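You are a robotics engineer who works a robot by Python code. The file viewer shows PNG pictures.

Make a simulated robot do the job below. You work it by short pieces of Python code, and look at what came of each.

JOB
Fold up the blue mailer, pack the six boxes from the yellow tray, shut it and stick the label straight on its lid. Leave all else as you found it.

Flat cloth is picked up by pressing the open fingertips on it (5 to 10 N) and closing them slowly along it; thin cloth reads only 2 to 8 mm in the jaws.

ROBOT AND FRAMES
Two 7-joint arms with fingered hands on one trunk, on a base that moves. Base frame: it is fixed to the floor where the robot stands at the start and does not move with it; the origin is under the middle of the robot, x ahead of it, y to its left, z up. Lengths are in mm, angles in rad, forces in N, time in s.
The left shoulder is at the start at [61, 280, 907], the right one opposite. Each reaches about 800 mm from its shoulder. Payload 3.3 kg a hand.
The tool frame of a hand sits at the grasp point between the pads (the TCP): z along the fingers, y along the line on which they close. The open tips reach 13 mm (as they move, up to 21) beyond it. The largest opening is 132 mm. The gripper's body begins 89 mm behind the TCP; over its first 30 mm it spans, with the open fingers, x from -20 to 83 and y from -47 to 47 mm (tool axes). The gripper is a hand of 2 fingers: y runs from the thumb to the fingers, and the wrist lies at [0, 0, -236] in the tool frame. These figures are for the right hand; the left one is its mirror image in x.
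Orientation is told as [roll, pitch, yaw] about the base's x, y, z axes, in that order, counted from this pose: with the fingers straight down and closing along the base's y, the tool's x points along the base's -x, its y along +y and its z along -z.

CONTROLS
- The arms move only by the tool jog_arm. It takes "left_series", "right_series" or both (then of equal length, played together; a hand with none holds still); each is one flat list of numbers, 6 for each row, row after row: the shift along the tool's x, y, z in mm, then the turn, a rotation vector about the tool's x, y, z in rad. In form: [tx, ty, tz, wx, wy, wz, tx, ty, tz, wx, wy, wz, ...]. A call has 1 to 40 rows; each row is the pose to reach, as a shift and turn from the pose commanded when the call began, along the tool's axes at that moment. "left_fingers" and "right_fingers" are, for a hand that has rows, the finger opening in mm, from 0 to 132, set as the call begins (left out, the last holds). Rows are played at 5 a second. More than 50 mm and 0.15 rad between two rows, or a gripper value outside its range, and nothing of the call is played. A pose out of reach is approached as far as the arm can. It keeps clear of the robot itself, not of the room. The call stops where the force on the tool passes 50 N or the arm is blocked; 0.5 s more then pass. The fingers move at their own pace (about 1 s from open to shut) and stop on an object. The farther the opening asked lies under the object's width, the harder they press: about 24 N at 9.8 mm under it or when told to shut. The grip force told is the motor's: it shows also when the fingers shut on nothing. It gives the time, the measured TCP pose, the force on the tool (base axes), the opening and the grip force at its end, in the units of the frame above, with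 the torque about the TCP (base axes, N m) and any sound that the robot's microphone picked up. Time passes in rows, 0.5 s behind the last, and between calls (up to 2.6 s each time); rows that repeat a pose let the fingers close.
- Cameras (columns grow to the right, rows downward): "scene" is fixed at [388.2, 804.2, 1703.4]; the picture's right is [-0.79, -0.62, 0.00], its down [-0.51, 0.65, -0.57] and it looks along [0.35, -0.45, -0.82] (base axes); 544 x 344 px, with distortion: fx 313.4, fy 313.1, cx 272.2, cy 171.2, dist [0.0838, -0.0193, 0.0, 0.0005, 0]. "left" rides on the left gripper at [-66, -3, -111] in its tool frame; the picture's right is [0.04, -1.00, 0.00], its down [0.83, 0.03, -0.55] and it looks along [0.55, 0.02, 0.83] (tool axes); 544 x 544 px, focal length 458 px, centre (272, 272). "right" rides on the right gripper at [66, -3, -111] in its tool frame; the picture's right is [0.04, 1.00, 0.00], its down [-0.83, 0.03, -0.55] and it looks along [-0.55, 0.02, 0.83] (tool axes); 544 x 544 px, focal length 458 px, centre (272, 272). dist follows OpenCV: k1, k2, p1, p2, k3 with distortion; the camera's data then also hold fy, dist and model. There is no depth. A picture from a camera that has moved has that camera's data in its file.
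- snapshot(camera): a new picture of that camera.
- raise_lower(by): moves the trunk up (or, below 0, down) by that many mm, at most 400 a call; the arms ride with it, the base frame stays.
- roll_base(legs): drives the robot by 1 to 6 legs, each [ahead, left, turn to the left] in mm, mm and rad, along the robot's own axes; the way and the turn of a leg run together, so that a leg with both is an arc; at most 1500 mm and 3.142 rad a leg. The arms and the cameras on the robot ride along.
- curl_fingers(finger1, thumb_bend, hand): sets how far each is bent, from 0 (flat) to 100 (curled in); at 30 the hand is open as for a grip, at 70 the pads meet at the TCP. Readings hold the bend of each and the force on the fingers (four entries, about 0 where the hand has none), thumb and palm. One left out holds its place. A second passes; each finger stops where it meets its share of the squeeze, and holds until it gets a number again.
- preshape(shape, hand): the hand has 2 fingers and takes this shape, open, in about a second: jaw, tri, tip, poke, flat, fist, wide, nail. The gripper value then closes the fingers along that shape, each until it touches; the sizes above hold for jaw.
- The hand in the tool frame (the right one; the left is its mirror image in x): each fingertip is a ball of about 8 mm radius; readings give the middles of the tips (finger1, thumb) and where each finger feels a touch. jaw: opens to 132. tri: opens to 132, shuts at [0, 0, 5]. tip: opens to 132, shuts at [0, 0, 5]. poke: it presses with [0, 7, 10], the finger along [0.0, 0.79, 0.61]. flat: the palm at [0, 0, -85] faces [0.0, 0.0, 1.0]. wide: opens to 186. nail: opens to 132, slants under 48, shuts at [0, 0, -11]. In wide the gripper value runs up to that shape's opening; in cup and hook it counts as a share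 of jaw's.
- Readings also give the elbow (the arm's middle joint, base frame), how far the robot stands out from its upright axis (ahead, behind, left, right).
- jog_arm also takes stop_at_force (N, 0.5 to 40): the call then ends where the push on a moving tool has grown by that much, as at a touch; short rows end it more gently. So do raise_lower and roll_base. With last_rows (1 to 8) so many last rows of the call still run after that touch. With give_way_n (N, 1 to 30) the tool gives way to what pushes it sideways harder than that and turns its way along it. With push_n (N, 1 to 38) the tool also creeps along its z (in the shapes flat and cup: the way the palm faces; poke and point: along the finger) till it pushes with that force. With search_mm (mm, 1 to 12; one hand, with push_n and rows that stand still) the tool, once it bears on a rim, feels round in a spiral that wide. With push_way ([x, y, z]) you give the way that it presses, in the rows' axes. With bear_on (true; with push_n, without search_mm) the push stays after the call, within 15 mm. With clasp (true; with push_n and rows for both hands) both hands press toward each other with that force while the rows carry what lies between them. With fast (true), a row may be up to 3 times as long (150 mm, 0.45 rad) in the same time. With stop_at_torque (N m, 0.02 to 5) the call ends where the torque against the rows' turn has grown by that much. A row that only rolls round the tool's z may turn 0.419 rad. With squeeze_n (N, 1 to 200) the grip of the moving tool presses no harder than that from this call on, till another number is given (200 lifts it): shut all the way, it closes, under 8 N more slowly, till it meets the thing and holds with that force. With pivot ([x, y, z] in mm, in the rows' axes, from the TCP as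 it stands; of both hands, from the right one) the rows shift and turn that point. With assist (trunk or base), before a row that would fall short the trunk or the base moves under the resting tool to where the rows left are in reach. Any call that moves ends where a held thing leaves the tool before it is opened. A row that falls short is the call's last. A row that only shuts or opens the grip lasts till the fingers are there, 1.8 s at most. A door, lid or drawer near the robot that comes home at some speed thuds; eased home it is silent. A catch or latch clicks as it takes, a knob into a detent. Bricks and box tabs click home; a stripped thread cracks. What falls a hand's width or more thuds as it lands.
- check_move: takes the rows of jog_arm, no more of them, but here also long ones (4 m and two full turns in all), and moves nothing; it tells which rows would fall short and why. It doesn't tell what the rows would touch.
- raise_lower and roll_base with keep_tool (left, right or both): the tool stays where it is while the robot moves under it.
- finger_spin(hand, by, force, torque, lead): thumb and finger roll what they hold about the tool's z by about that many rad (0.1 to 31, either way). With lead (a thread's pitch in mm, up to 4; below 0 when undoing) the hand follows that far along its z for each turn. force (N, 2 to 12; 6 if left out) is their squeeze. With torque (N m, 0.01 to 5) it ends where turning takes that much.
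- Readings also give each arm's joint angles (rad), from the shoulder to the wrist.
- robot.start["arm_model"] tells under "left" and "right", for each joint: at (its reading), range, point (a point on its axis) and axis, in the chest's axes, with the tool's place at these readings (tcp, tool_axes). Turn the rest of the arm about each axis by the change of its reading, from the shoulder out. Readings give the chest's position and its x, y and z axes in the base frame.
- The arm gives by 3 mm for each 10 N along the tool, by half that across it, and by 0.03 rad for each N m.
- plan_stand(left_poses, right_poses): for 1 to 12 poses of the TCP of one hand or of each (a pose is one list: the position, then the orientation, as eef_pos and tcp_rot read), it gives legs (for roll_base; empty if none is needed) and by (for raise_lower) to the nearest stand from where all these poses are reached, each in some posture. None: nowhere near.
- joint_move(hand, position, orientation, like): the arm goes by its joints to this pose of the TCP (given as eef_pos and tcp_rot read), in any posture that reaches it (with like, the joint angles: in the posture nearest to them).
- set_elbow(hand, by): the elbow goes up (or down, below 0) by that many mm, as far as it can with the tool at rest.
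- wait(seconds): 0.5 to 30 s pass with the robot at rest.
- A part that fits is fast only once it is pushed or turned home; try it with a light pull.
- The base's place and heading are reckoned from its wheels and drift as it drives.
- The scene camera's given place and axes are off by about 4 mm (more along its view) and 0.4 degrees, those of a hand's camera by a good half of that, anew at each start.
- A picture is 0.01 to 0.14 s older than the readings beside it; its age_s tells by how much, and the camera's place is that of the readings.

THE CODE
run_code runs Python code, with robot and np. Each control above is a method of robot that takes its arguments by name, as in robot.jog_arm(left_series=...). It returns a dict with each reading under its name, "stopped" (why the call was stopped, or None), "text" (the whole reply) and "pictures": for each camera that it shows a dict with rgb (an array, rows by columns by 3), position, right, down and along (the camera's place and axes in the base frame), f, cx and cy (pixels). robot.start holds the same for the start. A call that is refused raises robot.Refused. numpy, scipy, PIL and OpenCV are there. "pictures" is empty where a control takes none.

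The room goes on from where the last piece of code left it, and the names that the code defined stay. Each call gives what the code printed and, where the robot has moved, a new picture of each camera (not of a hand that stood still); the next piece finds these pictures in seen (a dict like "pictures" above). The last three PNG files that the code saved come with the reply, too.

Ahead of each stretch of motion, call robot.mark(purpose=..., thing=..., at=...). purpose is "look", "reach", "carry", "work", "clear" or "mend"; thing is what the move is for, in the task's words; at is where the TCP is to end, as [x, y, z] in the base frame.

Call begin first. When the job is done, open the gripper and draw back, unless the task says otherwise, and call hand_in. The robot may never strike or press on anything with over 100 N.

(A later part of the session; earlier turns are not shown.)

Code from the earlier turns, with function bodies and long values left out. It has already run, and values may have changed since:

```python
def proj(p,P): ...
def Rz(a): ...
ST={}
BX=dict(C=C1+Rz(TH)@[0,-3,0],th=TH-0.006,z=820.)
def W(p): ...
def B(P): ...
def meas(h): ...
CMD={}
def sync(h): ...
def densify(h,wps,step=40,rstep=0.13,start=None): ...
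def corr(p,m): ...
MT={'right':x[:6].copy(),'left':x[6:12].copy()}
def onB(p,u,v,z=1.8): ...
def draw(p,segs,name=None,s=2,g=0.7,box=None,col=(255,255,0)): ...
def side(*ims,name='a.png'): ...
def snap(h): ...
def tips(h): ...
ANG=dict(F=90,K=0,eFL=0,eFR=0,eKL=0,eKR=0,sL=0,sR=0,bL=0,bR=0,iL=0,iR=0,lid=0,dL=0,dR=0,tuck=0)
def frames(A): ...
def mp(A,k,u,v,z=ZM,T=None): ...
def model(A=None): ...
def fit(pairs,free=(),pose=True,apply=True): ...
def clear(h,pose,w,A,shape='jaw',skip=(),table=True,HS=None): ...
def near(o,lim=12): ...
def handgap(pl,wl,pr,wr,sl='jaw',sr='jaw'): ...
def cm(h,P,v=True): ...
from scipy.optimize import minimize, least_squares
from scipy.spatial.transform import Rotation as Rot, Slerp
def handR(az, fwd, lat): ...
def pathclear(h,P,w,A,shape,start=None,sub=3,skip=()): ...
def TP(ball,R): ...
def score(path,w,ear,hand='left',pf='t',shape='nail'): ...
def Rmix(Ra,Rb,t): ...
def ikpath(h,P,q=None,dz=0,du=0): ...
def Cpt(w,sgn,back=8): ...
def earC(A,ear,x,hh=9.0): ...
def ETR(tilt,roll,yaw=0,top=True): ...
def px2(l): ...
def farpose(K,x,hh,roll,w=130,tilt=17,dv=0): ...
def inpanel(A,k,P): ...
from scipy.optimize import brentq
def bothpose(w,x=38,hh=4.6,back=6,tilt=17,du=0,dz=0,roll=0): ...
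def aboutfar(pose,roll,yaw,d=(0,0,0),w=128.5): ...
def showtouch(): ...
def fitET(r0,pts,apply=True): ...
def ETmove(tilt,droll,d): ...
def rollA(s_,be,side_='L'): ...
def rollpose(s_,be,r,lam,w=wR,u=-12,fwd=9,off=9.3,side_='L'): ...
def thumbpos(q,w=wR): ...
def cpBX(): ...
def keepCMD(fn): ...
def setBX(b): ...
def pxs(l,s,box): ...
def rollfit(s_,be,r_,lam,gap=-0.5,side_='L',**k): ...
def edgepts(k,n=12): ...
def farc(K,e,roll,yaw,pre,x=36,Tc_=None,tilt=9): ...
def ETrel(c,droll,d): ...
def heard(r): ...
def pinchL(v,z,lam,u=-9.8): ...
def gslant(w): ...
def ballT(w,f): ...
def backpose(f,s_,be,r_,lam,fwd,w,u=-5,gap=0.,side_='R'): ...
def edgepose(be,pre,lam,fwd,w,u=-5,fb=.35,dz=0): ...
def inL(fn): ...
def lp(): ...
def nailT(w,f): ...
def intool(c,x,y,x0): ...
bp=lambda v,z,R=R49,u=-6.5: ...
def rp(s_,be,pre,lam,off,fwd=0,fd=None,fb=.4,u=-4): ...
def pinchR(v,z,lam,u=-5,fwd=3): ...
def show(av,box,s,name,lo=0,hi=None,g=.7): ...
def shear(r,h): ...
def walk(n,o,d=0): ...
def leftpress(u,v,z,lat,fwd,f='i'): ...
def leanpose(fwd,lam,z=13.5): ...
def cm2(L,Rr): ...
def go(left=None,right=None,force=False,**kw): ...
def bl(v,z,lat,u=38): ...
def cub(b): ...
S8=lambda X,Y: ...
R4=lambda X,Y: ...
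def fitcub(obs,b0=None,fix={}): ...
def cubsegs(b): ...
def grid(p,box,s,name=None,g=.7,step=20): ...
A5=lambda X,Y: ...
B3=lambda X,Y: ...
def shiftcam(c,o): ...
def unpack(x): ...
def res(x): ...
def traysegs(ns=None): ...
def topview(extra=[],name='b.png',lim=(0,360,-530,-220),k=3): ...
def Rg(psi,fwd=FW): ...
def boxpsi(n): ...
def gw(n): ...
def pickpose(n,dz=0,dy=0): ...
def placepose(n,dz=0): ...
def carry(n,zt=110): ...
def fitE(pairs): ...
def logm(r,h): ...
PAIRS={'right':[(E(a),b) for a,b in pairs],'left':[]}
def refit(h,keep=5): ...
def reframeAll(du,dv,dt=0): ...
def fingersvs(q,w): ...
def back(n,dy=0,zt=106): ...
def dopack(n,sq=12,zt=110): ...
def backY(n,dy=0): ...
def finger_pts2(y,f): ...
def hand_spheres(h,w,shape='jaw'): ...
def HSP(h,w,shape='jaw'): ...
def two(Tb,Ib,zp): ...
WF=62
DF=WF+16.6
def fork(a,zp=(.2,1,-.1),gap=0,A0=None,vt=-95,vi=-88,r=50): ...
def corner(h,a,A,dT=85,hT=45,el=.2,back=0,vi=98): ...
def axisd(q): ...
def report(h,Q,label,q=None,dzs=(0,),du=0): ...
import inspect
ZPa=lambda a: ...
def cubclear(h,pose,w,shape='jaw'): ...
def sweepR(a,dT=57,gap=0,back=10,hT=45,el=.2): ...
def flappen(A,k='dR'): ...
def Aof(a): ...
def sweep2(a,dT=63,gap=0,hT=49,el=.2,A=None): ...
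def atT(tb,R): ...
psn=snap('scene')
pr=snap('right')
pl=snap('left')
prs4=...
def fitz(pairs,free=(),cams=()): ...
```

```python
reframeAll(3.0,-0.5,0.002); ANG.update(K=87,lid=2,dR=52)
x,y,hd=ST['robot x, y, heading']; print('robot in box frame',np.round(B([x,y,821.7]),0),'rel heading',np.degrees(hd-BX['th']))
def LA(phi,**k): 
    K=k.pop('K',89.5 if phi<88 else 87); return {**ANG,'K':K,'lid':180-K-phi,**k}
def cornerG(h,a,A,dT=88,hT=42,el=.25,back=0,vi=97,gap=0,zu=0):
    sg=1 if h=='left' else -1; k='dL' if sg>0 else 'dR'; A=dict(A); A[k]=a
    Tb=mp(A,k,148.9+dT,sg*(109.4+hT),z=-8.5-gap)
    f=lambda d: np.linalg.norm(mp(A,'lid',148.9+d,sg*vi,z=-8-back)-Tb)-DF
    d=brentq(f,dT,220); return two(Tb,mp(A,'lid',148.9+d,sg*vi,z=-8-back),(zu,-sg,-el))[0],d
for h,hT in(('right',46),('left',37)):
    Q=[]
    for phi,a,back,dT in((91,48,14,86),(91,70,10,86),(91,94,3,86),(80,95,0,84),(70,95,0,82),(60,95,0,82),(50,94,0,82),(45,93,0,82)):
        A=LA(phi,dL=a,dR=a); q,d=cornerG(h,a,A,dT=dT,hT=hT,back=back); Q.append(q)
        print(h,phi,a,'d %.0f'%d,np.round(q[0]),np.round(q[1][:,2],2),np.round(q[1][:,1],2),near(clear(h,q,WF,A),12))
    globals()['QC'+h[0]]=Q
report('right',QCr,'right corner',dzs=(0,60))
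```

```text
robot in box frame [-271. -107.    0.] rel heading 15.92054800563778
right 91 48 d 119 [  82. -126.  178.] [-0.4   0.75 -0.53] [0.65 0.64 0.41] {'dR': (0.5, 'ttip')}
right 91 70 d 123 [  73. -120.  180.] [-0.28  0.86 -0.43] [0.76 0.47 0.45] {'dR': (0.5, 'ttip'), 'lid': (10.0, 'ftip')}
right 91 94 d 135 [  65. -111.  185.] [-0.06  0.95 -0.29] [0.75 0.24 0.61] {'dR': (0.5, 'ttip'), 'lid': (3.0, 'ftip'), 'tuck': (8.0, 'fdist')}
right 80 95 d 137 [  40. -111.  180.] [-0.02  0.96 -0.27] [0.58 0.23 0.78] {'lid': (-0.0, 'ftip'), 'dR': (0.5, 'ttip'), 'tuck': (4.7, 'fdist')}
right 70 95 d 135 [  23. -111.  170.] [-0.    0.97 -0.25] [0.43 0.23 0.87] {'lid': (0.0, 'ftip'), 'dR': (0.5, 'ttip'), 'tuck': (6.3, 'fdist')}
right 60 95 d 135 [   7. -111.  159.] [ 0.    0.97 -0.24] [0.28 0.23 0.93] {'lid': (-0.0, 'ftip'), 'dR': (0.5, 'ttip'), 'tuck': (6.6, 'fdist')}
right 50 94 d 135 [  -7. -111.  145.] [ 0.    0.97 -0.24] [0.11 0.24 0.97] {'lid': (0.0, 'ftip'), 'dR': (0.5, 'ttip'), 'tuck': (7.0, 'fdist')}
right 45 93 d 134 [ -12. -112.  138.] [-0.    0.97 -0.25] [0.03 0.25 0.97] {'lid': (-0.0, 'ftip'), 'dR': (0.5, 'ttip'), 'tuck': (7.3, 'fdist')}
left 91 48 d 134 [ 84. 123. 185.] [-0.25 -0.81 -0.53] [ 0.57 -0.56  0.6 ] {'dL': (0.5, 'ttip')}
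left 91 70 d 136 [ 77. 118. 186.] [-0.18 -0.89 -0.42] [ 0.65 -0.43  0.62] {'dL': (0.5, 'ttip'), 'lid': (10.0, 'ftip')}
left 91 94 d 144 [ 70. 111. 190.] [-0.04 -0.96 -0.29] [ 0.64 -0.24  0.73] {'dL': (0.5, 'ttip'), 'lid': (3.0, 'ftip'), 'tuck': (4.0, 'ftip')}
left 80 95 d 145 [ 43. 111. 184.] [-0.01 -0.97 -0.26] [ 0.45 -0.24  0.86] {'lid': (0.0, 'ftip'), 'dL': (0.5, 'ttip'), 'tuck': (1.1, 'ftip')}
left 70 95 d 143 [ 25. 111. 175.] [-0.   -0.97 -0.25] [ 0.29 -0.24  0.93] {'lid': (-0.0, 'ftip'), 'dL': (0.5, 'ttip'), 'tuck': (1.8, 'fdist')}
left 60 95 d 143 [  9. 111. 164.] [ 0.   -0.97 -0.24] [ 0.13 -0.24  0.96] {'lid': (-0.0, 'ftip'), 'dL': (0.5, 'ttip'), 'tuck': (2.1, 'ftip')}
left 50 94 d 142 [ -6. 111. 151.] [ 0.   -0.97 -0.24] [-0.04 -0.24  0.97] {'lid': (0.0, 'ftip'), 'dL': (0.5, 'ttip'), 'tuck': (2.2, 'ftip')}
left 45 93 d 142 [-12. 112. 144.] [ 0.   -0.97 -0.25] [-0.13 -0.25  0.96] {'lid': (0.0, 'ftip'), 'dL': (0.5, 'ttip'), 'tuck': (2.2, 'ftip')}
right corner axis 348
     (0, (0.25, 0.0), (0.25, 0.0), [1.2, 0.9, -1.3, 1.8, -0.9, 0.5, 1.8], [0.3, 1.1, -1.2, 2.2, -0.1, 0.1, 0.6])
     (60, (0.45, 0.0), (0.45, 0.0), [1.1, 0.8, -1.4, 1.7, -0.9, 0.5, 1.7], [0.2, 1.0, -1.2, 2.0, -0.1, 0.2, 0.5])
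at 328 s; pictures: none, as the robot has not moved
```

```python
def hold(A,d=52,v=-25,zp=(-.45,.8,-.45),gap=0,dv=0,ub=88.5):
    Ib=mp(A,'lid',148.9+d,v,z=-8-gap); du=ub+gap-Ib[0]; Tb=np.array([ub+gap,v+dv,Ib[2]-np.sqrt(DF**2-du**2-dv**2)]); return two(Tb,Ib,zp)[0]
QH=[]
for phi in (45,35,25,12,0):
    A=LA(phi,dL=90,dR=90,tuck=47 if phi>40 else 95); q=hold(A); QH.append(q)
    print(phi,np.round(q[0]),np.round(q[1][:,2],2),np.round(q[1][:,1],2),'thumb',np.round(q[0]+q[1]@ballT(WF,'t')),near(clear('right',q,WF,A),25))
J=report('right',QCr,'right corner',dzs=(0,))
report('right',[QCr[-1],(QCr[-1][0]+[40,-30,10],Rmix(QCr[-1][1],QH[0][1],.5))]+QH,'right hold',dzs=(0,60))
RS=handR(0,4,0)
def shoe(A,r=50,v=12,gap=0,R=None):
    R=RS if R is None else R; b=mp(A,'tuck',297.9+r,v,z=-8.3-gap); return (b-R@[0,0,5.],R)
QS=[]
for phi,a in((45,47),(40,70),(35,90),(30,102),(25,105),(21,103)):
    A=LA(phi,dL=90,dR=90,tuck=a); q=shoe(A,r=50 if phi>24 else 42); QS.append(q)
    print(phi,a,np.round(q[0]),'tip',np.round(mp(A,'tuck',365.5,0,z=0)),near(clear('left',q,50,A),15),handgap(q,50,hold(A),WF))
QCl=[cornerG('left',a,LA(phi,dL=a,dR=a),dT=dT,hT=37,back=back)[0] for phi,a,back,dT in((91,48,14,80),(91,70,10,80),(91,94,3,78),(80,95,0,76),(70,95,0,75),(60,95,0,75),(50,94,0,75),(45,93,0,75))]
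l0=meas('left')
QL=[(l0[0]+[0,0,75],l0[1]),(np.array([-35,130,130.]),Rmix(l0[1],QCl[0][1],.3)),(np.array([30,195,175.]),Rmix(l0[1],QCl[0][1],.75)),(QCl[0][0]+[12,40,10],QCl[0][1])]+QCl
report('left',QL,'left corner',dzs=(0,60))
report('left',QL+[(QCl[-1][0]+[-10,40,20],QCl[-1][1]),(np.array([-70,90,215.]),Rmix(QCl[-1][1],RS,.7))]+QS,'left shoe',dzs=(0,60,100))
```

```text
45 [ 70. -29.  84.] [-0.52  0.79 -0.32] [-0.53 -0.    0.85] thumb [ 88. -25.  50.] {'lid': (-0.0, 'ftip'), 'K': (2.5, 'ttip')}
35 [ 67. -29.  81.] [-0.49  0.78 -0.38] [-0.62 -0.    0.79] thumb [ 88. -25.  48.] {'lid': (-0.0, 'ftip'), 'K': (2.5, 'ttip')}
25 [ 63. -29.  77.] [-0.45  0.78 -0.43] [-0.69  0.    0.72] thumb [ 88. -25.  47.] {'lid': (0.0, 'ftip'), 'K': (2.5, 'ttip'), 'sR': (24.4, 'cam')}
12 [ 60. -29.  70.] [-0.4   0.78 -0.48] [-0.77  0.    0.64] thumb [ 88. -25.  42.] {'lid': (-0.0, 'ftip'), 'K': (2.5, 'ttip'), 'sR': (22.6, 'cam')}
0 [ 59. -29.  61.] [-0.37  0.79 -0.5 ] [-0.8 -0.   0.6] thumb [ 88. -25.  35.] {'lid': (0.0, 'ftip'), 'K': (2.6, 'ttip'), 'sR': (21.5, 'cam'), 'eKR': (24.5, 'cam'), 'iR': (24.8, 'palm')}
right corner axis 348
     (0, (0.25, 0.0), (0.25, 0.0), [1.2, 0.9, -1.3, 1.8, -0.9, 0.5, 1.8], [0.3, 1.1, -1.2, 2.2, -0.1, 0.1, 0.6])
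right hold axis 348
     (0, (0.27, 0.0), (0.27, 0.0), [0.4, 1.1, -1.3, 2.2, -0.0, 0.1, 0.6], [1.0, 0.5, -1.4, 1.5, -0.7, 0.4, -0.2])
     (60, (0.49, 0.0), (0.49, 0.0), [0.3, 1.0, -1.4, 2.0, 0.0, 0.2, 0.5], [0.9, 0.4, -1.5, 1.2, -0.6, 0.5, -0.3])
45 47 [-79.  12. 191.] tip [-96.   0. 177.] {'tuck': (0.3, 'ftip')} (127.3, 'ftip', 'ftip')
40 70 [-85.  12. 157.] tip [-96.   0. 136.] {'tuck': (0.3, 'ftip')} (117.6, 'ftip', 'ftip')
35 90 [-81.  12. 128.] tip [-84.   0. 104.] {'tuck': (0.3, 'ftip')} (105.5, 'ftip', 'ftip')
30 102 [-76.  12. 108.] tip [-73.   0.  84.] {'tuck': (0.3, 'ftip')} (96.7, 'fdist', 'ftip')
25 105 [-76.  12.  93.] tip [-70.   0.  70.] {'tuck': (0.3, 'ftip'), 'F': (7.5, 'ftip'), 'lid': (9.6, 'tprox')} (93.7, 'fdist', 'ftip')
21 103 [-77.  12.  91.] tip [-72.   0.  60.] {'tuck': (0.3, 'ftip'), 'F': (5.0, 'ftip'), 'lid': (7.4, 'tmid')} (92.9, 'fdist', 'ftip')
left corner axis 251
     (0, (0.22, 0.0), (0.22, 0.0), [1.8, 0.0, -2.0, 2.2, -1.2, -0.2, 1.9], [1.1, 0.9, -1.5, 1.5, -0.7, 1.0, 0.3])
     (60, (0.2, 0.0), (0.2, 0.0), [1.5, 0.0, -2.0, 2.0, -1.2, -0.3, 1.8], [1.0, 0.8, -1.6, 1.3, -0.7, 1.0, 0.2])
left shoe axis 207
     (0, (0.03, 0.0), (0.03, 0.0), [1.8, 0.0, -2.0, 2.2, -1.2, -0.2, 1.9], [1.8, -0.1, -2.0, 2.2, -1.1, -0.1, 2.0])
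     (60, (0.08, 0.0), (0.08, 0.0), [1.5, 0.0, -2.0, 2.0, -1.2, -0.3, 1.8], [1.5, -0.1, -2.0, 2.0, -1.2, -0.3, 1.9])
     (100, (0.0, 18.7), (0.0, 18.7), [1.4, 0.1, -2.0, 1.9, -1.2, -0.4, 1.6], [1.4, -0.1, -2.0, 1.9, -1.2, -0.4, 1.7])
at 328 s; pictures: none, as the robot has not moved
```

```python
rng=np.array(robot.start['arm_model']['left']['range']); print(np.round(rng,2).tolist())
J0={dz:ikpath('left',densify('left',QL,step=60,rstep=.15),None,dz)[2][-1] for dz in(0,50)}
for az,fw,lat in((0,4,0),(0,-2,0),(0,0,-15),(0,0,-30),(0,0,-45),(0,0,-60),(0,10,-45),(0,-5,-45)):
    R=handR(az,fw,lat); S=[shoe(LA(phi,tuck=a),r=50 if phi>24 else 42,R=R,v=12) for phi,a in((45,47),(40,70),(35,90),(30,102),(25,105),(21,103))]
    o=[]
    for dz in(0,50):
        P=densify('left',[(QCl[-1][0]+[-10,40,20],QCl[-1][1]),(np.array([-70,90,215.]),Rmix(QCl[-1][1],R,.7))]+S,step=50,rstep=.15,start=QCl[-1])
        m,e,J=ikpath('left',P,J0[dz],dz); J=np.array(J); M=np.minimum(J-rng[:,0],rng[:,1]-J); i,j=np.unravel_index(M.argmin(),M.shape); o.append((dz,m,e,'row',int(i),len(P),'joint',int(j)))
    print(az,fw,lat,o,min(axisd(s) for s in S))
```

```text
[[-1.15, 2.97], [-0.4, 2.57], [-2.57, 2.57], [0.03, 2.51], [-1.47, 1.47], [-2.01, 2.01], [-3.0, 3.0]]
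0 4 0 [(0, 0.03, 0.0, 'row', 8, 16, 'joint', 3), (50, 0.07, 0.0, 'row', 8, 16, 'joint', 3)] 207
0 -2 0 [(0, 0.12, 0.0, 'row', 7, 16, 'joint', 3), (50, 0.15, 0.0, 'row', 7, 16, 'joint', 3)] 228
0 0 -15 [(0, 0.09, 0.0, 'row', 6, 14, 'joint', 3), (50, 0.14, 0.0, 'row', 6, 14, 'joint', 3)] 260
0 0 -30 [(0, 0.1, 0.0, 'row', 6, 12, 'joint', 3), (50, 0.17, 0.0, 'row', 6, 12, 'joint', 3)] 304
0 0 -45 [(0, 0.14, 0.0, 'row', 5, 11, 'joint', 3), (50, 0.23, 0.0, 'row', 5, 11, 'joint', 3)] 344
0 0 -60 [(0, 0.25, 0.0, 'row', 4, 10, 'joint', 3), (50, 0.37, 0.0, 'row', 4, 10, 'joint', 3)] 377
0 10 -45 [(0, 0.02, 0.0, 'row', 5, 11, 'joint', 3), (50, 0.12, 0.0, 'row', 5, 11, 'joint', 3)] 328
0 -5 -45 [(0, 0.2, 0.0, 'row', 5, 11, 'joint', 3), (50, 0.29, 0.0, 'row', 5, 11, 'joint', 3)] 352
at 328 s; pictures: none, as the robot has not moved
```

```python
def cg(h,phi,a,dT,back,gap=0,hT=None):
    return cornerG(h,a,LA(phi,dL=a,dR=a),dT=dT,hT=hT or {'right':46,'left':37}[h],back=back,gap=gap)[0]
PRb=[cg('right',91,100,65,12,hT=49),cg('right',91,86,68,12,hT=49),cg('right',91,72,73,12,hT=48),cg('right',91,60,79,13),cg('right',91,52,84,14,gap=2)]
PRb=densify('right',PRb,step=25,rstep=.14)
sync('left'); l0=CMD['left']
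PLb=[l0]*3+[(l0[0]+[-2.5,0,2],l0[1]),(l0[0]+[-3.5,0,12],l0[1]),(l0[0]+[-4.5,0,35],l0[1]),(l0[0]+[-5,2,62],l0[1]),(l0[0]+[-5,12,85],l0[1])]
A=LA(91,dL=50,dR=52,tuck=47)
g0=cg('left',91,50,80,22,gap=14)
Ql=[(np.array([-35,125,135.]),Rmix(l0[1],g0[1],.3)),(np.array([15,185,170.]),Rmix(l0[1],g0[1],.7)),(np.array([68,180,188.]),Rmix(l0[1],g0[1],.95)),(g0[0]+[2,22,3],g0[1]),g0]
PLc=densify('left',Ql,step=40,rstep=.14,start=PLb[-1])
print(len(PRb),len(PLc),pathclear('left',PLb,22,A,'jaw',skip=('base','table')),pathclear('left',PLc,WF,A,'jaw',start=PLb[-1]),ikpath('left',PLb+PLc)[:2],np.round(g0[0]))
for i,q in enumerate(PLc): print(i,np.round(q[0]),near(clear('left',q,WF,A),22))
for q in PRb: print(np.round(q[0]),np.round(q[0]+q[1]@ballT(WF,'t')),np.round(q[0]+q[1]@ballT(WF,'i')))
```

```text
9 12 (7.2, ('F', 'tprox', 4)) (-7.1, ('dL', 'fdist', 6)) (0.02, 0.0) [ 93. 128. 174.]
0 [-49.  79. 112.] {'sL': (20.0, 'ttip'), 'iL': (20.1, 'ttip')}
1 [-42. 102. 124.] {}
2 [-35. 125. 135.] {}
3 [-22. 140. 144.] {}
4 [-10. 155. 152.] {}
5 [  2. 170. 161.] {'dL': (4.2, 'fmid')}
6 [ 15. 185. 170.] {'dL': (-7.2, 'fdist')}
7 [ 42. 182. 179.] {'dL': (6.0, 'ftip')}
8 [ 68. 180. 188.] {}
9 [ 81. 165. 182.] {'lid': (21.9, 'ftip'), 'dL': (21.9, 'ftip')}
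10 [ 95. 150. 177.] {}
11 [ 93. 128. 174.] {'dL': (14.5, 'ttip')}
[  68. -107.  155.] [  32. -105.  139.] [104. -99. 170.]
[  68. -108.  155.] [  32. -110.  139.] [103. -97. 169.]
[  68. -111.  156.] [  32. -116.  140.] [103. -97. 169.]
[  69. -114.  157.] [  33. -122.  142.] [103. -97. 168.]
[  71. -117.  160.] [  36. -128.  144.] [103. -97. 171.]
[  73. -119.  162.] [  39. -133.  147.] [103. -97. 174.]
[  75. -121.  166.] [  43. -137.  150.] [104. -97. 179.]
[  77. -123.  170.] [  47. -141.  153.] [104. -97. 184.]
[  81. -126.  175.] [  53. -147.  157.] [105. -97. 188.]
at 328 s; pictures: none, as the robot has not moved
```

```python
PLb=[l0]*3+[(l0[0]+[-2.5,0,2],l0[1]),(l0[0]+[-3.5,0,12],l0[1]),(l0[0]+[-4,0,35],l0[1]),(l0[0]+[-4,2,60],l0[1]),(l0[0]+[-2,8,80],l0[1])]
Ql=[(np.array([-32,115,112.]),Rmix(l0[1],g0[1],.2)),(np.array([-8,185,130.]),Rmix(l0[1],g0[1],.5)),(np.array([30,205,158.]),Rmix(l0[1],g0[1],.8)),(np.array([75,182,180.]),g0[1]),(g0[0]+[2,22,3],g0[1]),g0]
PLc=densify('left',Ql,step=40,rstep=.14,start=PLb[-1])
m,e,J=ikpath('left',PLb+PLc); print(len(PLc),pathclear('left',PLc,WF,A,'jaw',start=PLb[-1]),m,e,np.round(np.array(J)[:,3],2))
cm('left',PLb+PLc)
```

```text
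12 (1.3, ('dL', 'fprox', 5)) 0.01 0.0 [2.01 2.   2.   2.02 2.05 2.11 2.17 2.22 2.19 2.11 2.   1.85 1.68 1.49 1.27 1.04 0.86 0.71 0.61 0.71]
check left : every row is in reach
at 328 s; pictures: scene
```

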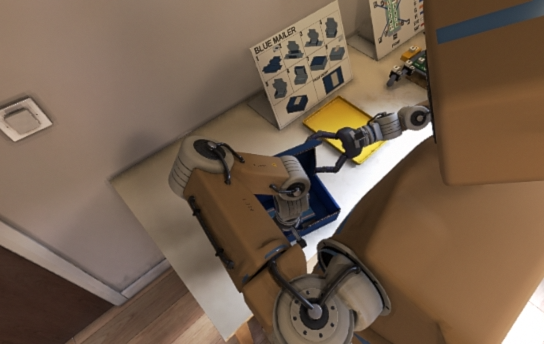

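```python
def cg(h,phi,a,dT,back,gap=0,hT=None):
    return cornerG(h,a,LA(phi,dL=a,dR=a),dT=dT,hT=hT or {'right':46,'left':37}[h],back=back,gap=gap,zu=(.25*np.clip((phi-45)/45,0,1) if h=='left' else 0))[0]
g0=cg('left',91,50,80,22,gap=14)
Ql=[(np.array([-36,120,112.]),Rmix(l0[1],g0[1],.2)),(np.array([-22,195,130.]),Rmix(l0[1],g0[1],.5)),(np.array([22,215,158.]),Rmix(l0[1],g0[1],.82)),(np.array([72,188,180.]),g0[1]),(g0[0]+[2,22,3],g0[1]),g0]
PLc=densify('left',Ql,step=42,rstep=.14,start=PLb[-1])
m,e,J=ikpath('left',PLb+PLc); J=np.array(J); M=np.minimum(J-rng[:,0],rng[:,1]-J)
print(len(PLc),pathclear('left',PLc,WF,A,'jaw',start=PLb[-1]),m,e,np.round(M.min(1),2),M.argmin(1),np.round(J[-1],2))
print(np.round(g0[1],2))
for i,q in enumerate(PLc): print(i,np.round(q[0]),near(clear('left',q,WF,A),22))
```

```text
12 (9.9, ('iL', 'ttip', 0)) 0.27 0.0 [0.36 0.31 0.29 0.28 0.27 0.27 0.28 0.3  0.29 0.34 0.37 0.34 0.32 0.3  0.29 0.3  0.34 0.38 0.42 0.41] [4 4 4 4 4 4 4 3 3 3 4 4 4 4 4 4 4 4 4 4] [ 1.7   0.32 -2.04  1.02 -1.06  1.05  1.12]
[[ 0.8   0.57 -0.21]
 [ 0.33 -0.69 -0.65]
 [-0.51  0.45 -0.73]]
0 [-44.  86. 104.] {'sL': (12.3, 'ttip'), 'iL': (14.2, 'ttip'), 'eFL': (17.7, 'ttip')}
1 [-36. 120. 112.] {}
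2 [-29. 158. 121.] {}
3 [-22. 195. 130.] {}
4 [ -7. 202. 139.] {'dL': (18.1, 'fmid')}
5 [  7. 208. 149.] {'dL': (16.7, 'ftip')}
6 [ 22. 215. 158.] {}
7 [ 47. 202. 169.] {}
8 [ 72. 188. 180.] {}
9 [ 83. 169. 179.] {}
10 [ 94. 149. 178.] {}
11 [ 92. 127. 175.] {'dL': (14.5, 'ttip')}
at 328 s; pictures: none, as the robot has not moved
```

```python
PLb2=[l0]*4+PLb[3:]
robot.mark(purpose='clear',thing='floor and right dust flap of the blue mailer',at=W(PLb2[-1][0]).tolist())
r=go(left=PLb2,right=PRb,quiet=True); print(r['stopped'])
if not r['stopped']:
    robot.mark(purpose='reach',thing='left dust flap and lid of the blue mailer',at=W(g0[0]).tolist())
    r=go(left=PLc,lf=WF)
psn=snap('scene'); pr=snap('right'); pl=snap('left')
side(draw(pl,model(A),s=1),draw(psn,model(A),s=4,box=(220,110,360,250)),draw(pr,model(A),s=1))
```

```text
!! left off target by [ 1.48  1.85 -8.2 ]
None
!! left off target by [ 3.76  2.36 -7.4 ]
left  p [ 95.77 129.65 167.1 ] z [-0.2, -0.65, -0.73] y [0.56, -0.69, 0.46] F [ 0.3  -0.85  0.7 ] w 61.7 g 0.2 ff [0.1, 0.0, 0.0, 0.0, 0.0, 0.0]
      q [1.69, 0.35, -2.03, 1.07, -1.01, 1.02, 1.15] tips [[-0.2, 38.6, 4.8], [-0.9, -39.5, 5.4]] jaw [51.0, 51.0]
right p [  80.36 -124.38  175.6 ] z [-0.4, 0.75, -0.52] y [0.67, 0.63, 0.39] F [-0.55 -0.71 -0.5 ] w 61.8 g 0.0 ff [0.0, 0.0, 0.1, 0.0, 0.0, 0.0]
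      q [1.22, 0.9, -1.42, 1.83, -0.81, 0.54, 1.9] tips [[0.3, 39.2, 5.1], [0.1, -39.4, 3.1]] jaw [51.0, 51.0]
t 332.8 stopped None ["left joints allow a turn about the tool's z of: [4.712, -2.269]"]
at 333 s; pictures: scene, right, left, a.png
```

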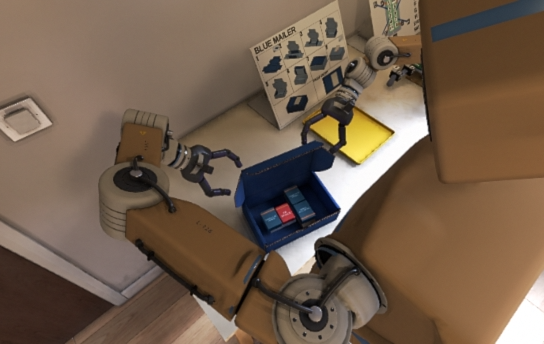

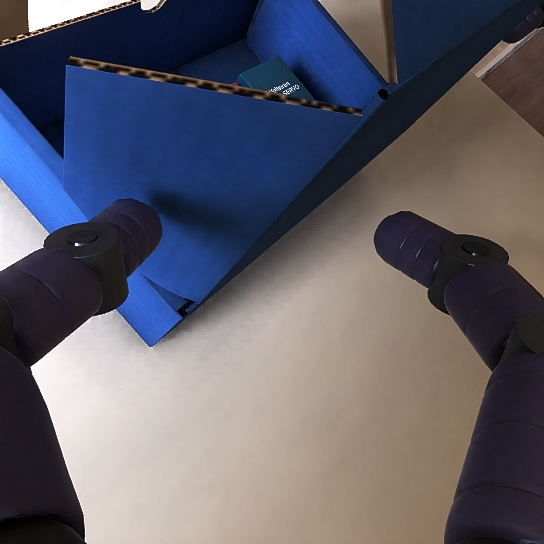

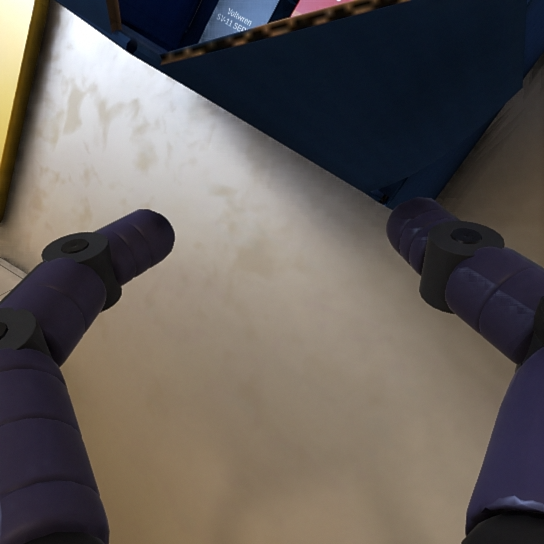

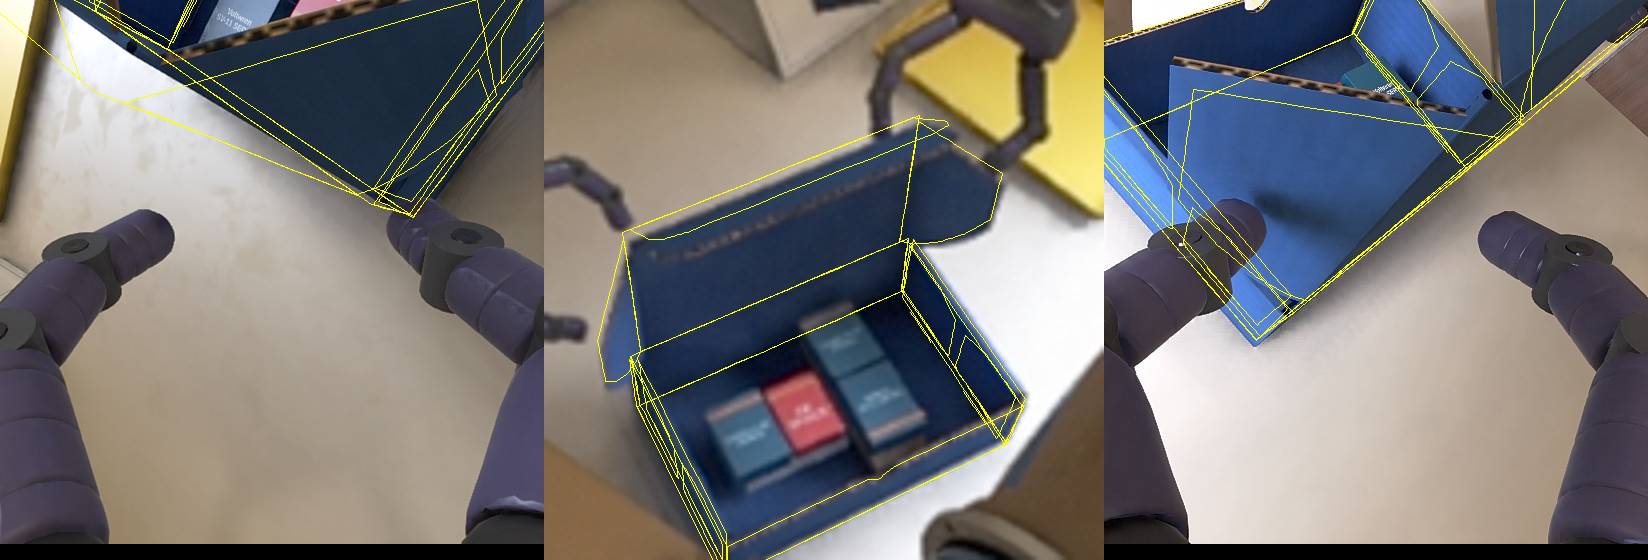

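```python
sync('left'); PAIRS['left']=[]
side(grid(pl,(80,0,240,130),5,g=.45,step=10),grid(pl,(330,130,490,260),5,g=.45,step=10))
side(grid(pr,(330,50,430,150),5,g=.5,step=10),grid(pr,(120,270,220,370),5,g=.5,step=10),grid(pr,(30,0,190,200),3,g=.5,step=10),name='b.png')
grid(psn,(225,130,350,260),8,g=.55,step=10,name='c.png')
```

```text
at 333 s; pictures: a.png, b.png, c.png
```

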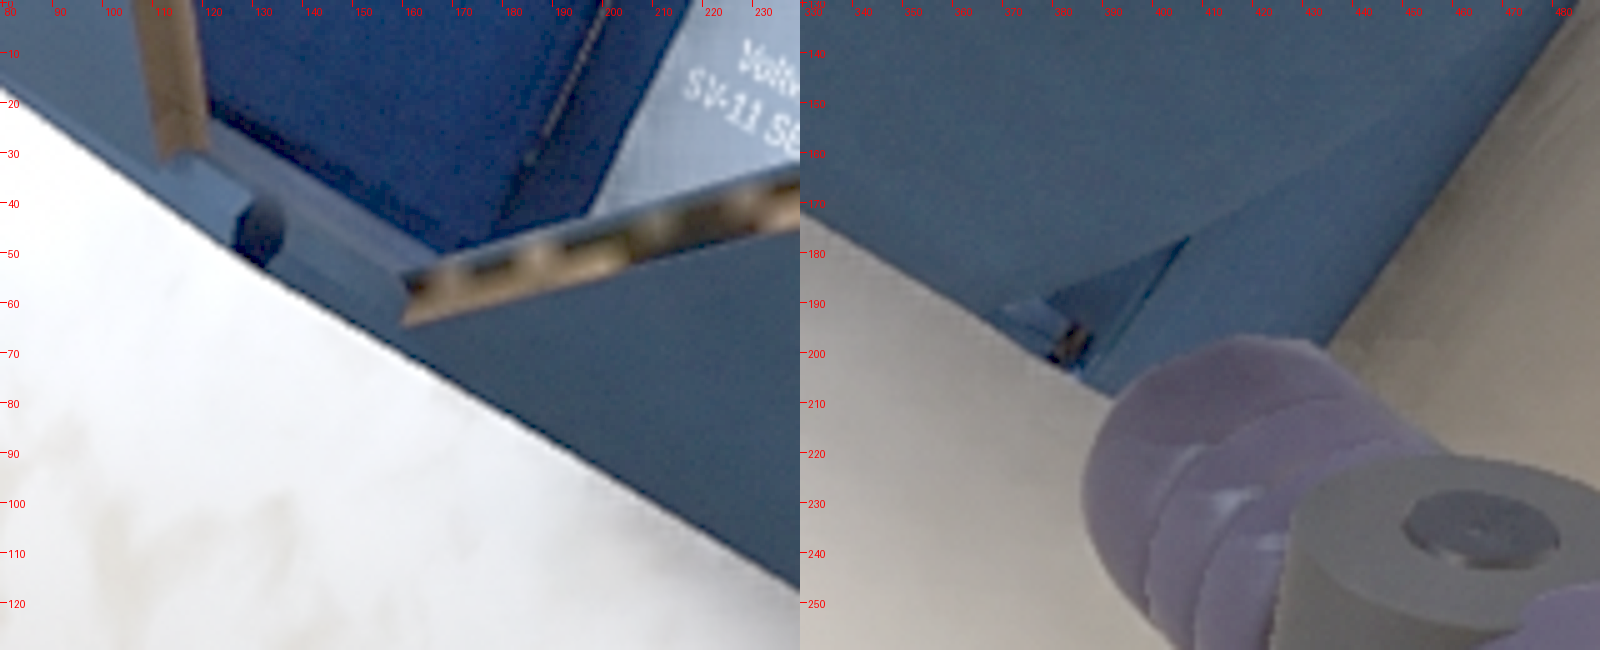

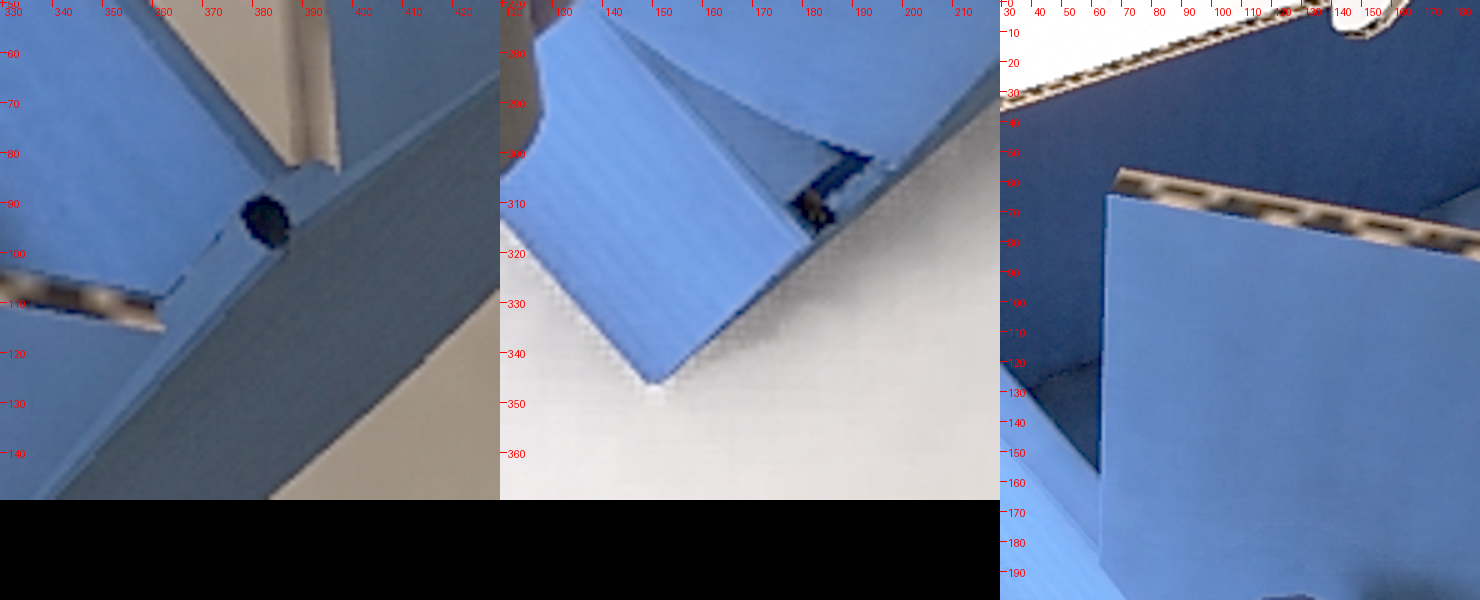

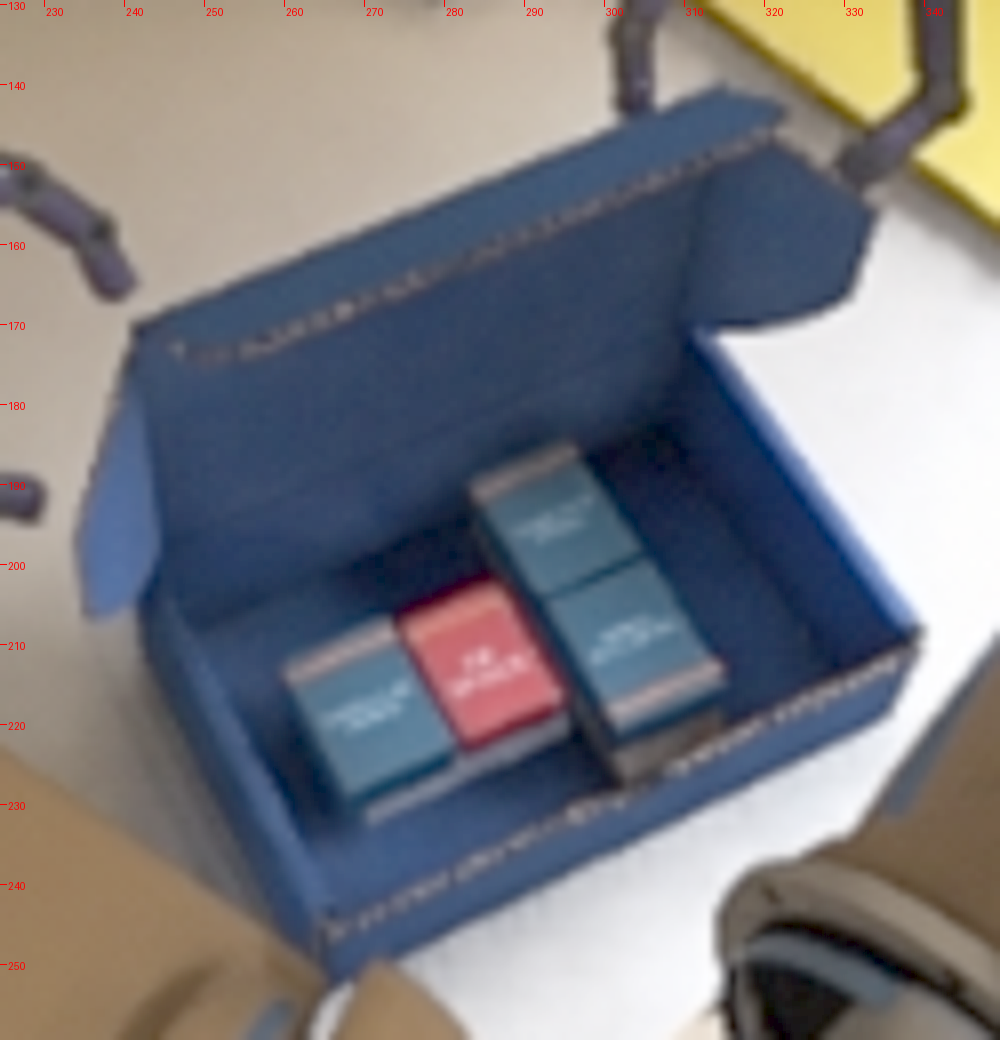

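```python
ANG.update(K=88,lid=6,dR=50,dL=50,tuck=47)
pR=[(pr,(65.5,64.5),('dR',268.1,-172.7,0)),(pr,(63,187),('dR',215,-172.7,0)),(pr,(362,115),('dR',291,-109.4,0)),(pr,(382.5,93.5),('lid',297.9,-109.4,.9)),(pr,(150.5,347),('sR',77.3,-119.6,0)),(pr,(181.5,317),('sR',77.3,-193.7,0)),(pr,(392,82),('tuck',298.9,-104,.9)),(pr,(149,11),('F',-139,0,.9))]
pL=[(pl,(160,64),('dL',291,109.4,0)),(pl,(131,46),('lid',297.9,109.4,.9)),(pl,(116,30),('tuck',298.9,104,.9)),(pl,(384,200),('K',148.9,117.3,.9)),(pl,(370,192),('lid',148.9,109.4,0))]
pS=[(psn,(339.5,208.5),('F',-148.7,-119,.9)),(psn,(336,218),('base',-76.7,-120,0)),(psn,(264.5,246),('F',-148.7,119,.9)),(psn,(315,140.5),('lid',297.9,-107,0)),(psn,(241.5,170.5),('lid',297.9,107,0)),(psn,(334,156),('dR',268.1,-172.7,0)),(psn,(331,166.5),('dR',215,-172.7,0)),(psn,(234,197),('dL',268.1,172.7,0)),(psn,(235.5,206),('dL',215,172.7,0))]
xR=fitz(pR,('lid','dR','K'),(pr,))
xS=fitz(pS,('lid','dR','dL'),())
def fitoff(pairs,free,cams):
    # common pose+angles, and an xyz offset for each camera
    n=len(free)
    def f(x):
        A=dict(ANG); A.update(zip(free,x[1:1+n])); T=frames(A); o=x[1+n:].reshape(-1,3)
        return np.concatenate([(proj(c,W(Rz(x[0])@mp(A,*m,T=T)+o[[c is k for k in cams].index(True)]))[0]-px)*(3 if c is psn else 1) for c,px,m in pairs]+[(x[1:1+n]-[ANG[k] for k in free])*.1,o.ravel()*.05])
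    s=least_squares(f,[0.]+[float(ANG[k]) for k in free]+[0.]*(3*len(cams)),x_scale=[.01]+[1]*(n+3*len(cams)))
    print('turn %.2f'%np.degrees(s.x[0]),dict(zip(free,np.round(s.x[1:1+n],1).tolist())),'offsets',np.round(s.x[1+n:].reshape(-1,3),1).tolist(),'res',np.round(s.fun[:2*len(pairs)],1).tolist()); return s.x
xx=fitoff(pR+pL+pS,('lid','K','dR','dL'),(pr,pl,psn))
```

```text
shift [-0.4 -3.7] dz -1.1 turn deg 1.27 {'lid': 2.2, 'dR': 57.8, 'K': 89.6} res [-0.2, 0.5, 0.1, -0.7, 0.1, 2.8, -1.5, 0.1, 0.6, -0.1, 0.3, -0.1, 1.1, -2.3, 0.4, -1.0]
shift [ 4.7 -1.7] dz -0.0 turn deg 0.68 {'lid': 5.6, 'dR': 57.3, 'dL': 48.6} res [0.3, 0.2, -1.0, 0.7, 0.7, -0.9, -0.7, -0.3, 0.4, -0.6, 0.6, 0.2, -0.2, -0.0, -0.1, 0.5, -0.2, 0.4]
turn 0.97 {'lid': 0.9, 'K': 90.5, 'dR': 57.1, 'dL': 47.7} offsets [[0.1, -3.0, -1.4], [1.8, 1.8, -0.6], [4.6, -2.4, -2.6]] res [-0.4, 0.3, -1.0, -1.6, 0.1, 2.8, -1.4, 0.4, 0.8, -0.4, 0.5, -0.5, 1.3, -1.9, 2.2, -0.4, 0.5, 2.4, 2.0, -0.5, -1.8, -2.1, -0.6, 0.1, -1.4, 0.8, 1.1, 0.9, -2.6, 2.3, 3.7, -1.6, -3.8, -1.5, 1.0, -2.0, 1.1, -1.1, -0.0, -0.1, -0.7, 0.8, -0.1, 2.5]
at 333 s; pictures: none, as the robot has not moved
```

```python
reframeAll(0,-3,np.radians(1.0)); OFFL=np.array([1.8,4.8,0.])
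ANG.update(K=90,lid=1.4,dR=57,dL=48,tuck=47)
def LA(phi,**k): return {**ANG,'K':90,'lid':90-phi,**k}
def cg(h,phi,a,dT,back,gap=0,hT=None):
    q=cornerG(h,a,LA(phi,dL=a,dR=a),dT=dT,hT=hT or {'right':45,'left':42}[h],back=back,gap=gap,zu=(.25*np.clip((phi-45)/45,0,1) if h=='left' else 0))[0]
    return (q[0]+(OFFL if h=='left' else [0,0,-1.]),q[1])
PL=[cg('left',88.5,48,82,18,gap=5),cg('left',88.5,50,83,15)]+[cg('left',88.5,a,83,b) for a,b in((58,13),(66,11),(74,9),(82,7),(90,5),(97,3))]
PR=[cg('right',88.5,55,85,14,gap=2),cg('right',88.5,58,86,13)]+[cg('right',88.5,a,86,b) for a,b in((64,12),(71,10),(78,8),(84,6),(91,5),(97,3))]
for h,P in(('left',PL),('right',PR)):
    print(h,np.round(CMD[h][0]),[np.round(q[0]).tolist() for q in P],[round(float(np.linalg.norm(Rot.from_matrix(a[1].T@b[1]).as_rotvec())),2) for a,b in zip([CMD[h]]+P,P)])
robot.mark(purpose='work',thing='fold in both dust flaps of the blue mailer',at=W(PR[-1][0]).tolist())
r=go(left=PL,right=PR)
A=LA(88.5,dL=97,dR=97)
psn=snap('scene'); pr=snap('right'); pl=snap('left')
def look3(A,box=(220,110,360,260)):
    mL=[s+OFFL for s in model(A)]
    side(draw(pl,mL,s=1,g=.55),draw(psn,model(A),s=4,box=box),draw(pr,model(A),s=1,g=.6))
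look3(A)
```

```text
left [ 98. 131. 167.] [[80.0, 131.0, 176.0], [76.0, 129.0, 179.0], [72.0, 127.0, 179.0], [69.0, 125.0, 180.0], [66.0, 123.0, 181.0], [64.0, 120.0, 182.0], [61.0, 117.0, 183.0], [60.0, 115.0, 184.0]] [0.08, 0.08, 0.07, 0.07, 0.07, 0.08, 0.08, 0.08]
right [  79. -124.  175.] [[72.0, -125.0, 176.0], [70.0, -123.0, 178.0], [68.0, -121.0, 178.0], [65.0, -119.0, 179.0], [62.0, -117.0, 181.0], [60.0, -115.0, 182.0], [59.0, -112.0, 183.0], [57.0, -110.0, 184.0]] [0.05, 0.05, 0.06, 0.07, 0.08, 0.07, 0.08, 0.08]
left  p [ 57.04 114.87 185.1 ] z [0.1, -0.92, -0.37] y [0.68, -0.21, 0.7] F [-0.7   0.56  1.  ] w 61.7 g 0.0 ff [0.0, 0.1, 0.0, 0.0, 1.1, 0.1]
      q [1.24, 0.9, -1.53, 1.64, -0.62, 0.75, 1.5] tips [[-0.2, 38.6, 4.8], [-0.9, -39.5, 5.4]] jaw [51.0, 51.0]
right p [  58.17 -108.32  182.9 ] z [-0.03, 0.96, -0.28] y [0.72, 0.22, 0.66] F [-0.08 -1.03 -1.5 ] w 61.9 g 0.0 ff [0.0, 0.0, 0.1, 0.0, 1.3, 0.1]
      q [0.77, 1.13, -1.37, 2.19, -0.18, 0.17, 1.71] tips [[0.3, 39.2, 5.1], [0.1, -39.7, 5.1]] jaw [51.0, 51.0]
t 335.6 stopped None ['left_touch: [-, [-4.8, -44.5, 14.0]]', 'right_touch: [-, [3.7, -42.1, 13.3]]', "left joints allow a turn about the tool's z of: [4.887, -1.745]", "right joints allow a turn about the tool's z of: [1.222, -4.712]"]
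at 336 s; pictures: scene, right, left, a.png
```

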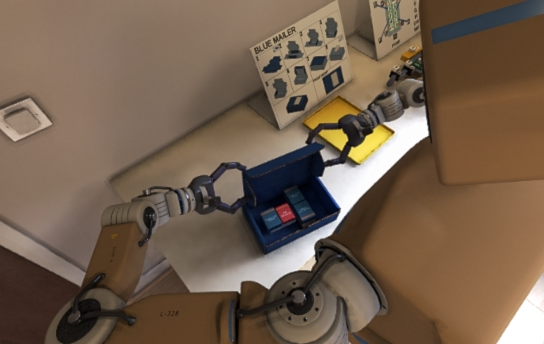

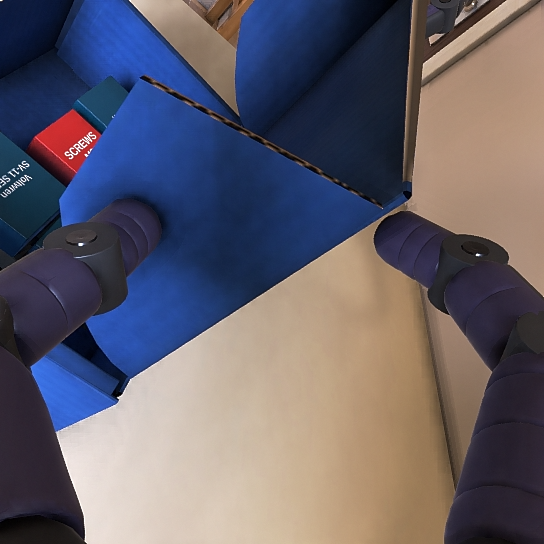

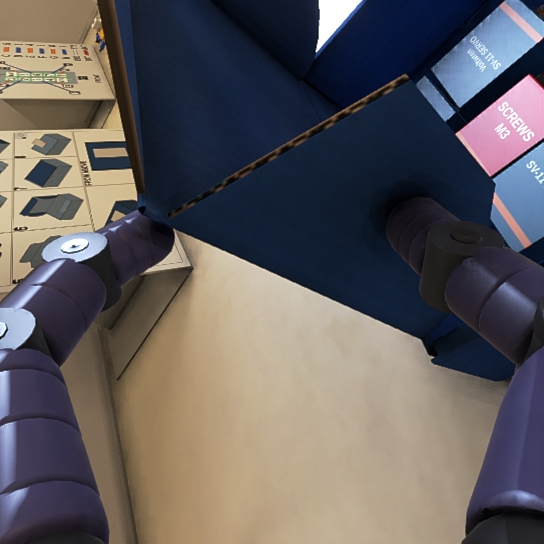

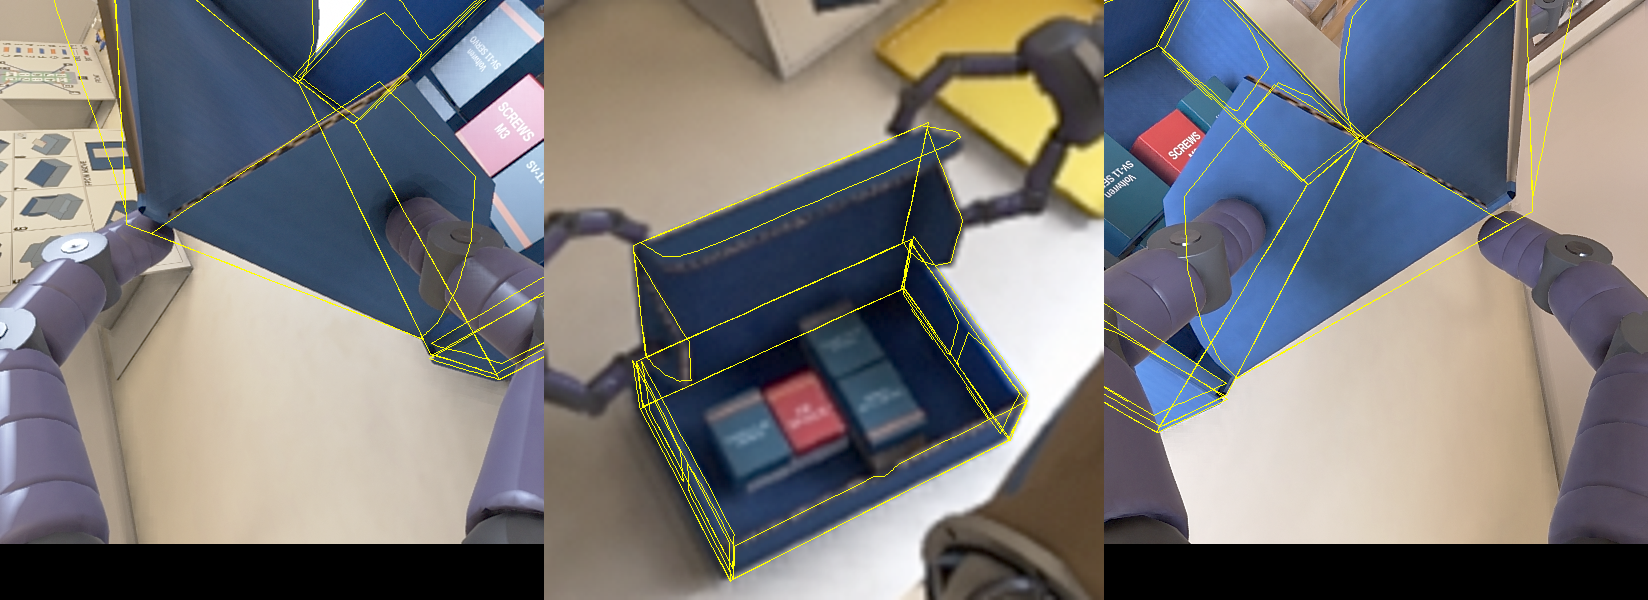

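```python
phis=[84,79,74,69,64,59,54,49,45]
PL=[cg('left',p,np.interp(p,[45,60,84],[95,98,99]),np.interp(p,[45,60,88],[74,75,83]),np.interp(p,[79,84],[0,1.5])) for p in phis]
PR=[cg('right',p,np.interp(p,[45,60,84],[95,99,100]),np.interp(p,[45,60,88],[78,79,86]),np.interp(p,[79,84],[0,1.5])) for p in phis]
print(near(clear('left',(PL[-1][0]-OFFL,PL[-1][1]),WF,LA(45,dL=95,dR=95)),15),near(clear('right',PR[-1],WF,LA(45,dL=95,dR=95)),15))
robot.mark(purpose='work',thing='lid of the blue mailer',at=W(PR[-1][0]).tolist())
r=go(left=PL,right=PR,stop_at_force=7)
A=LA(45,dL=92,dR=92)
psn=snap('scene'); pr=snap('right'); pl=snap('left'); look3(A)
```

```text
{'lid': (-0.0, 'ftip'), 'dL': (0.5, 'ttip'), 'tuck': (10.1, 'fdist'), 'iL': (11.4, 'ttip'), 'sL': (11.7, 'tdist')} {'lid': (-0.7, 'ftip'), 'dR': (0.6, 'ttip'), 'tuck': (9.4, 'fdist'), 'iR': (10.9, 'ttip'), 'sR': (11.3, 'tdist')}
left  p [ -8.36 115.21 135.9 ] z [-0.0, -0.97, -0.23] y [-0.04, -0.23, 0.97] F [1.08 0.28 2.1 ] w 61.2 g 0.1 ff [1.0, 0.1, 0.1, 0.0, 1.2, 0.1]
      q [1.13, 0.92, -1.74, 1.57, -0.42, 0.97, 0.57] tips [[0.0, 38.4, 5.5], [-0.9, -39.5, 5.4]] jaw [52.0, 52.0]
right p [ -11.6  -109.98  134.5 ] z [-0.0, 0.97, -0.23] y [0.01, 0.23, 0.97] F [ 0.45 -1.22  0.8 ] w 62.0 g 0.0 ff [0.4, 0.0, 0.1, 0.1, 1.3, 0.1]
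      q [0.55, 1.1, -1.53, 2.22, 0.07, 0.12, 0.62] tips [[0.3, 39.2, 5.1], [0.0, -38.6, 5.1]] jaw [51.0, 52.0]
t 339.6 stopped None ['left_touch: [[-4.9, 32.8, 5.6], [1.9, -40.4, 12.9]]', 'right_touch: [[4.9, 34.4, 5.9], [-2.9, -39.8, 13.4]]', "left joints allow a turn about the tool's z of: [4.014, -2.967]", "right joints allow a turn about the tool's z of: [2.269, -3.665]"]
at 340 s; pictures: scene, right, left, a.png
```

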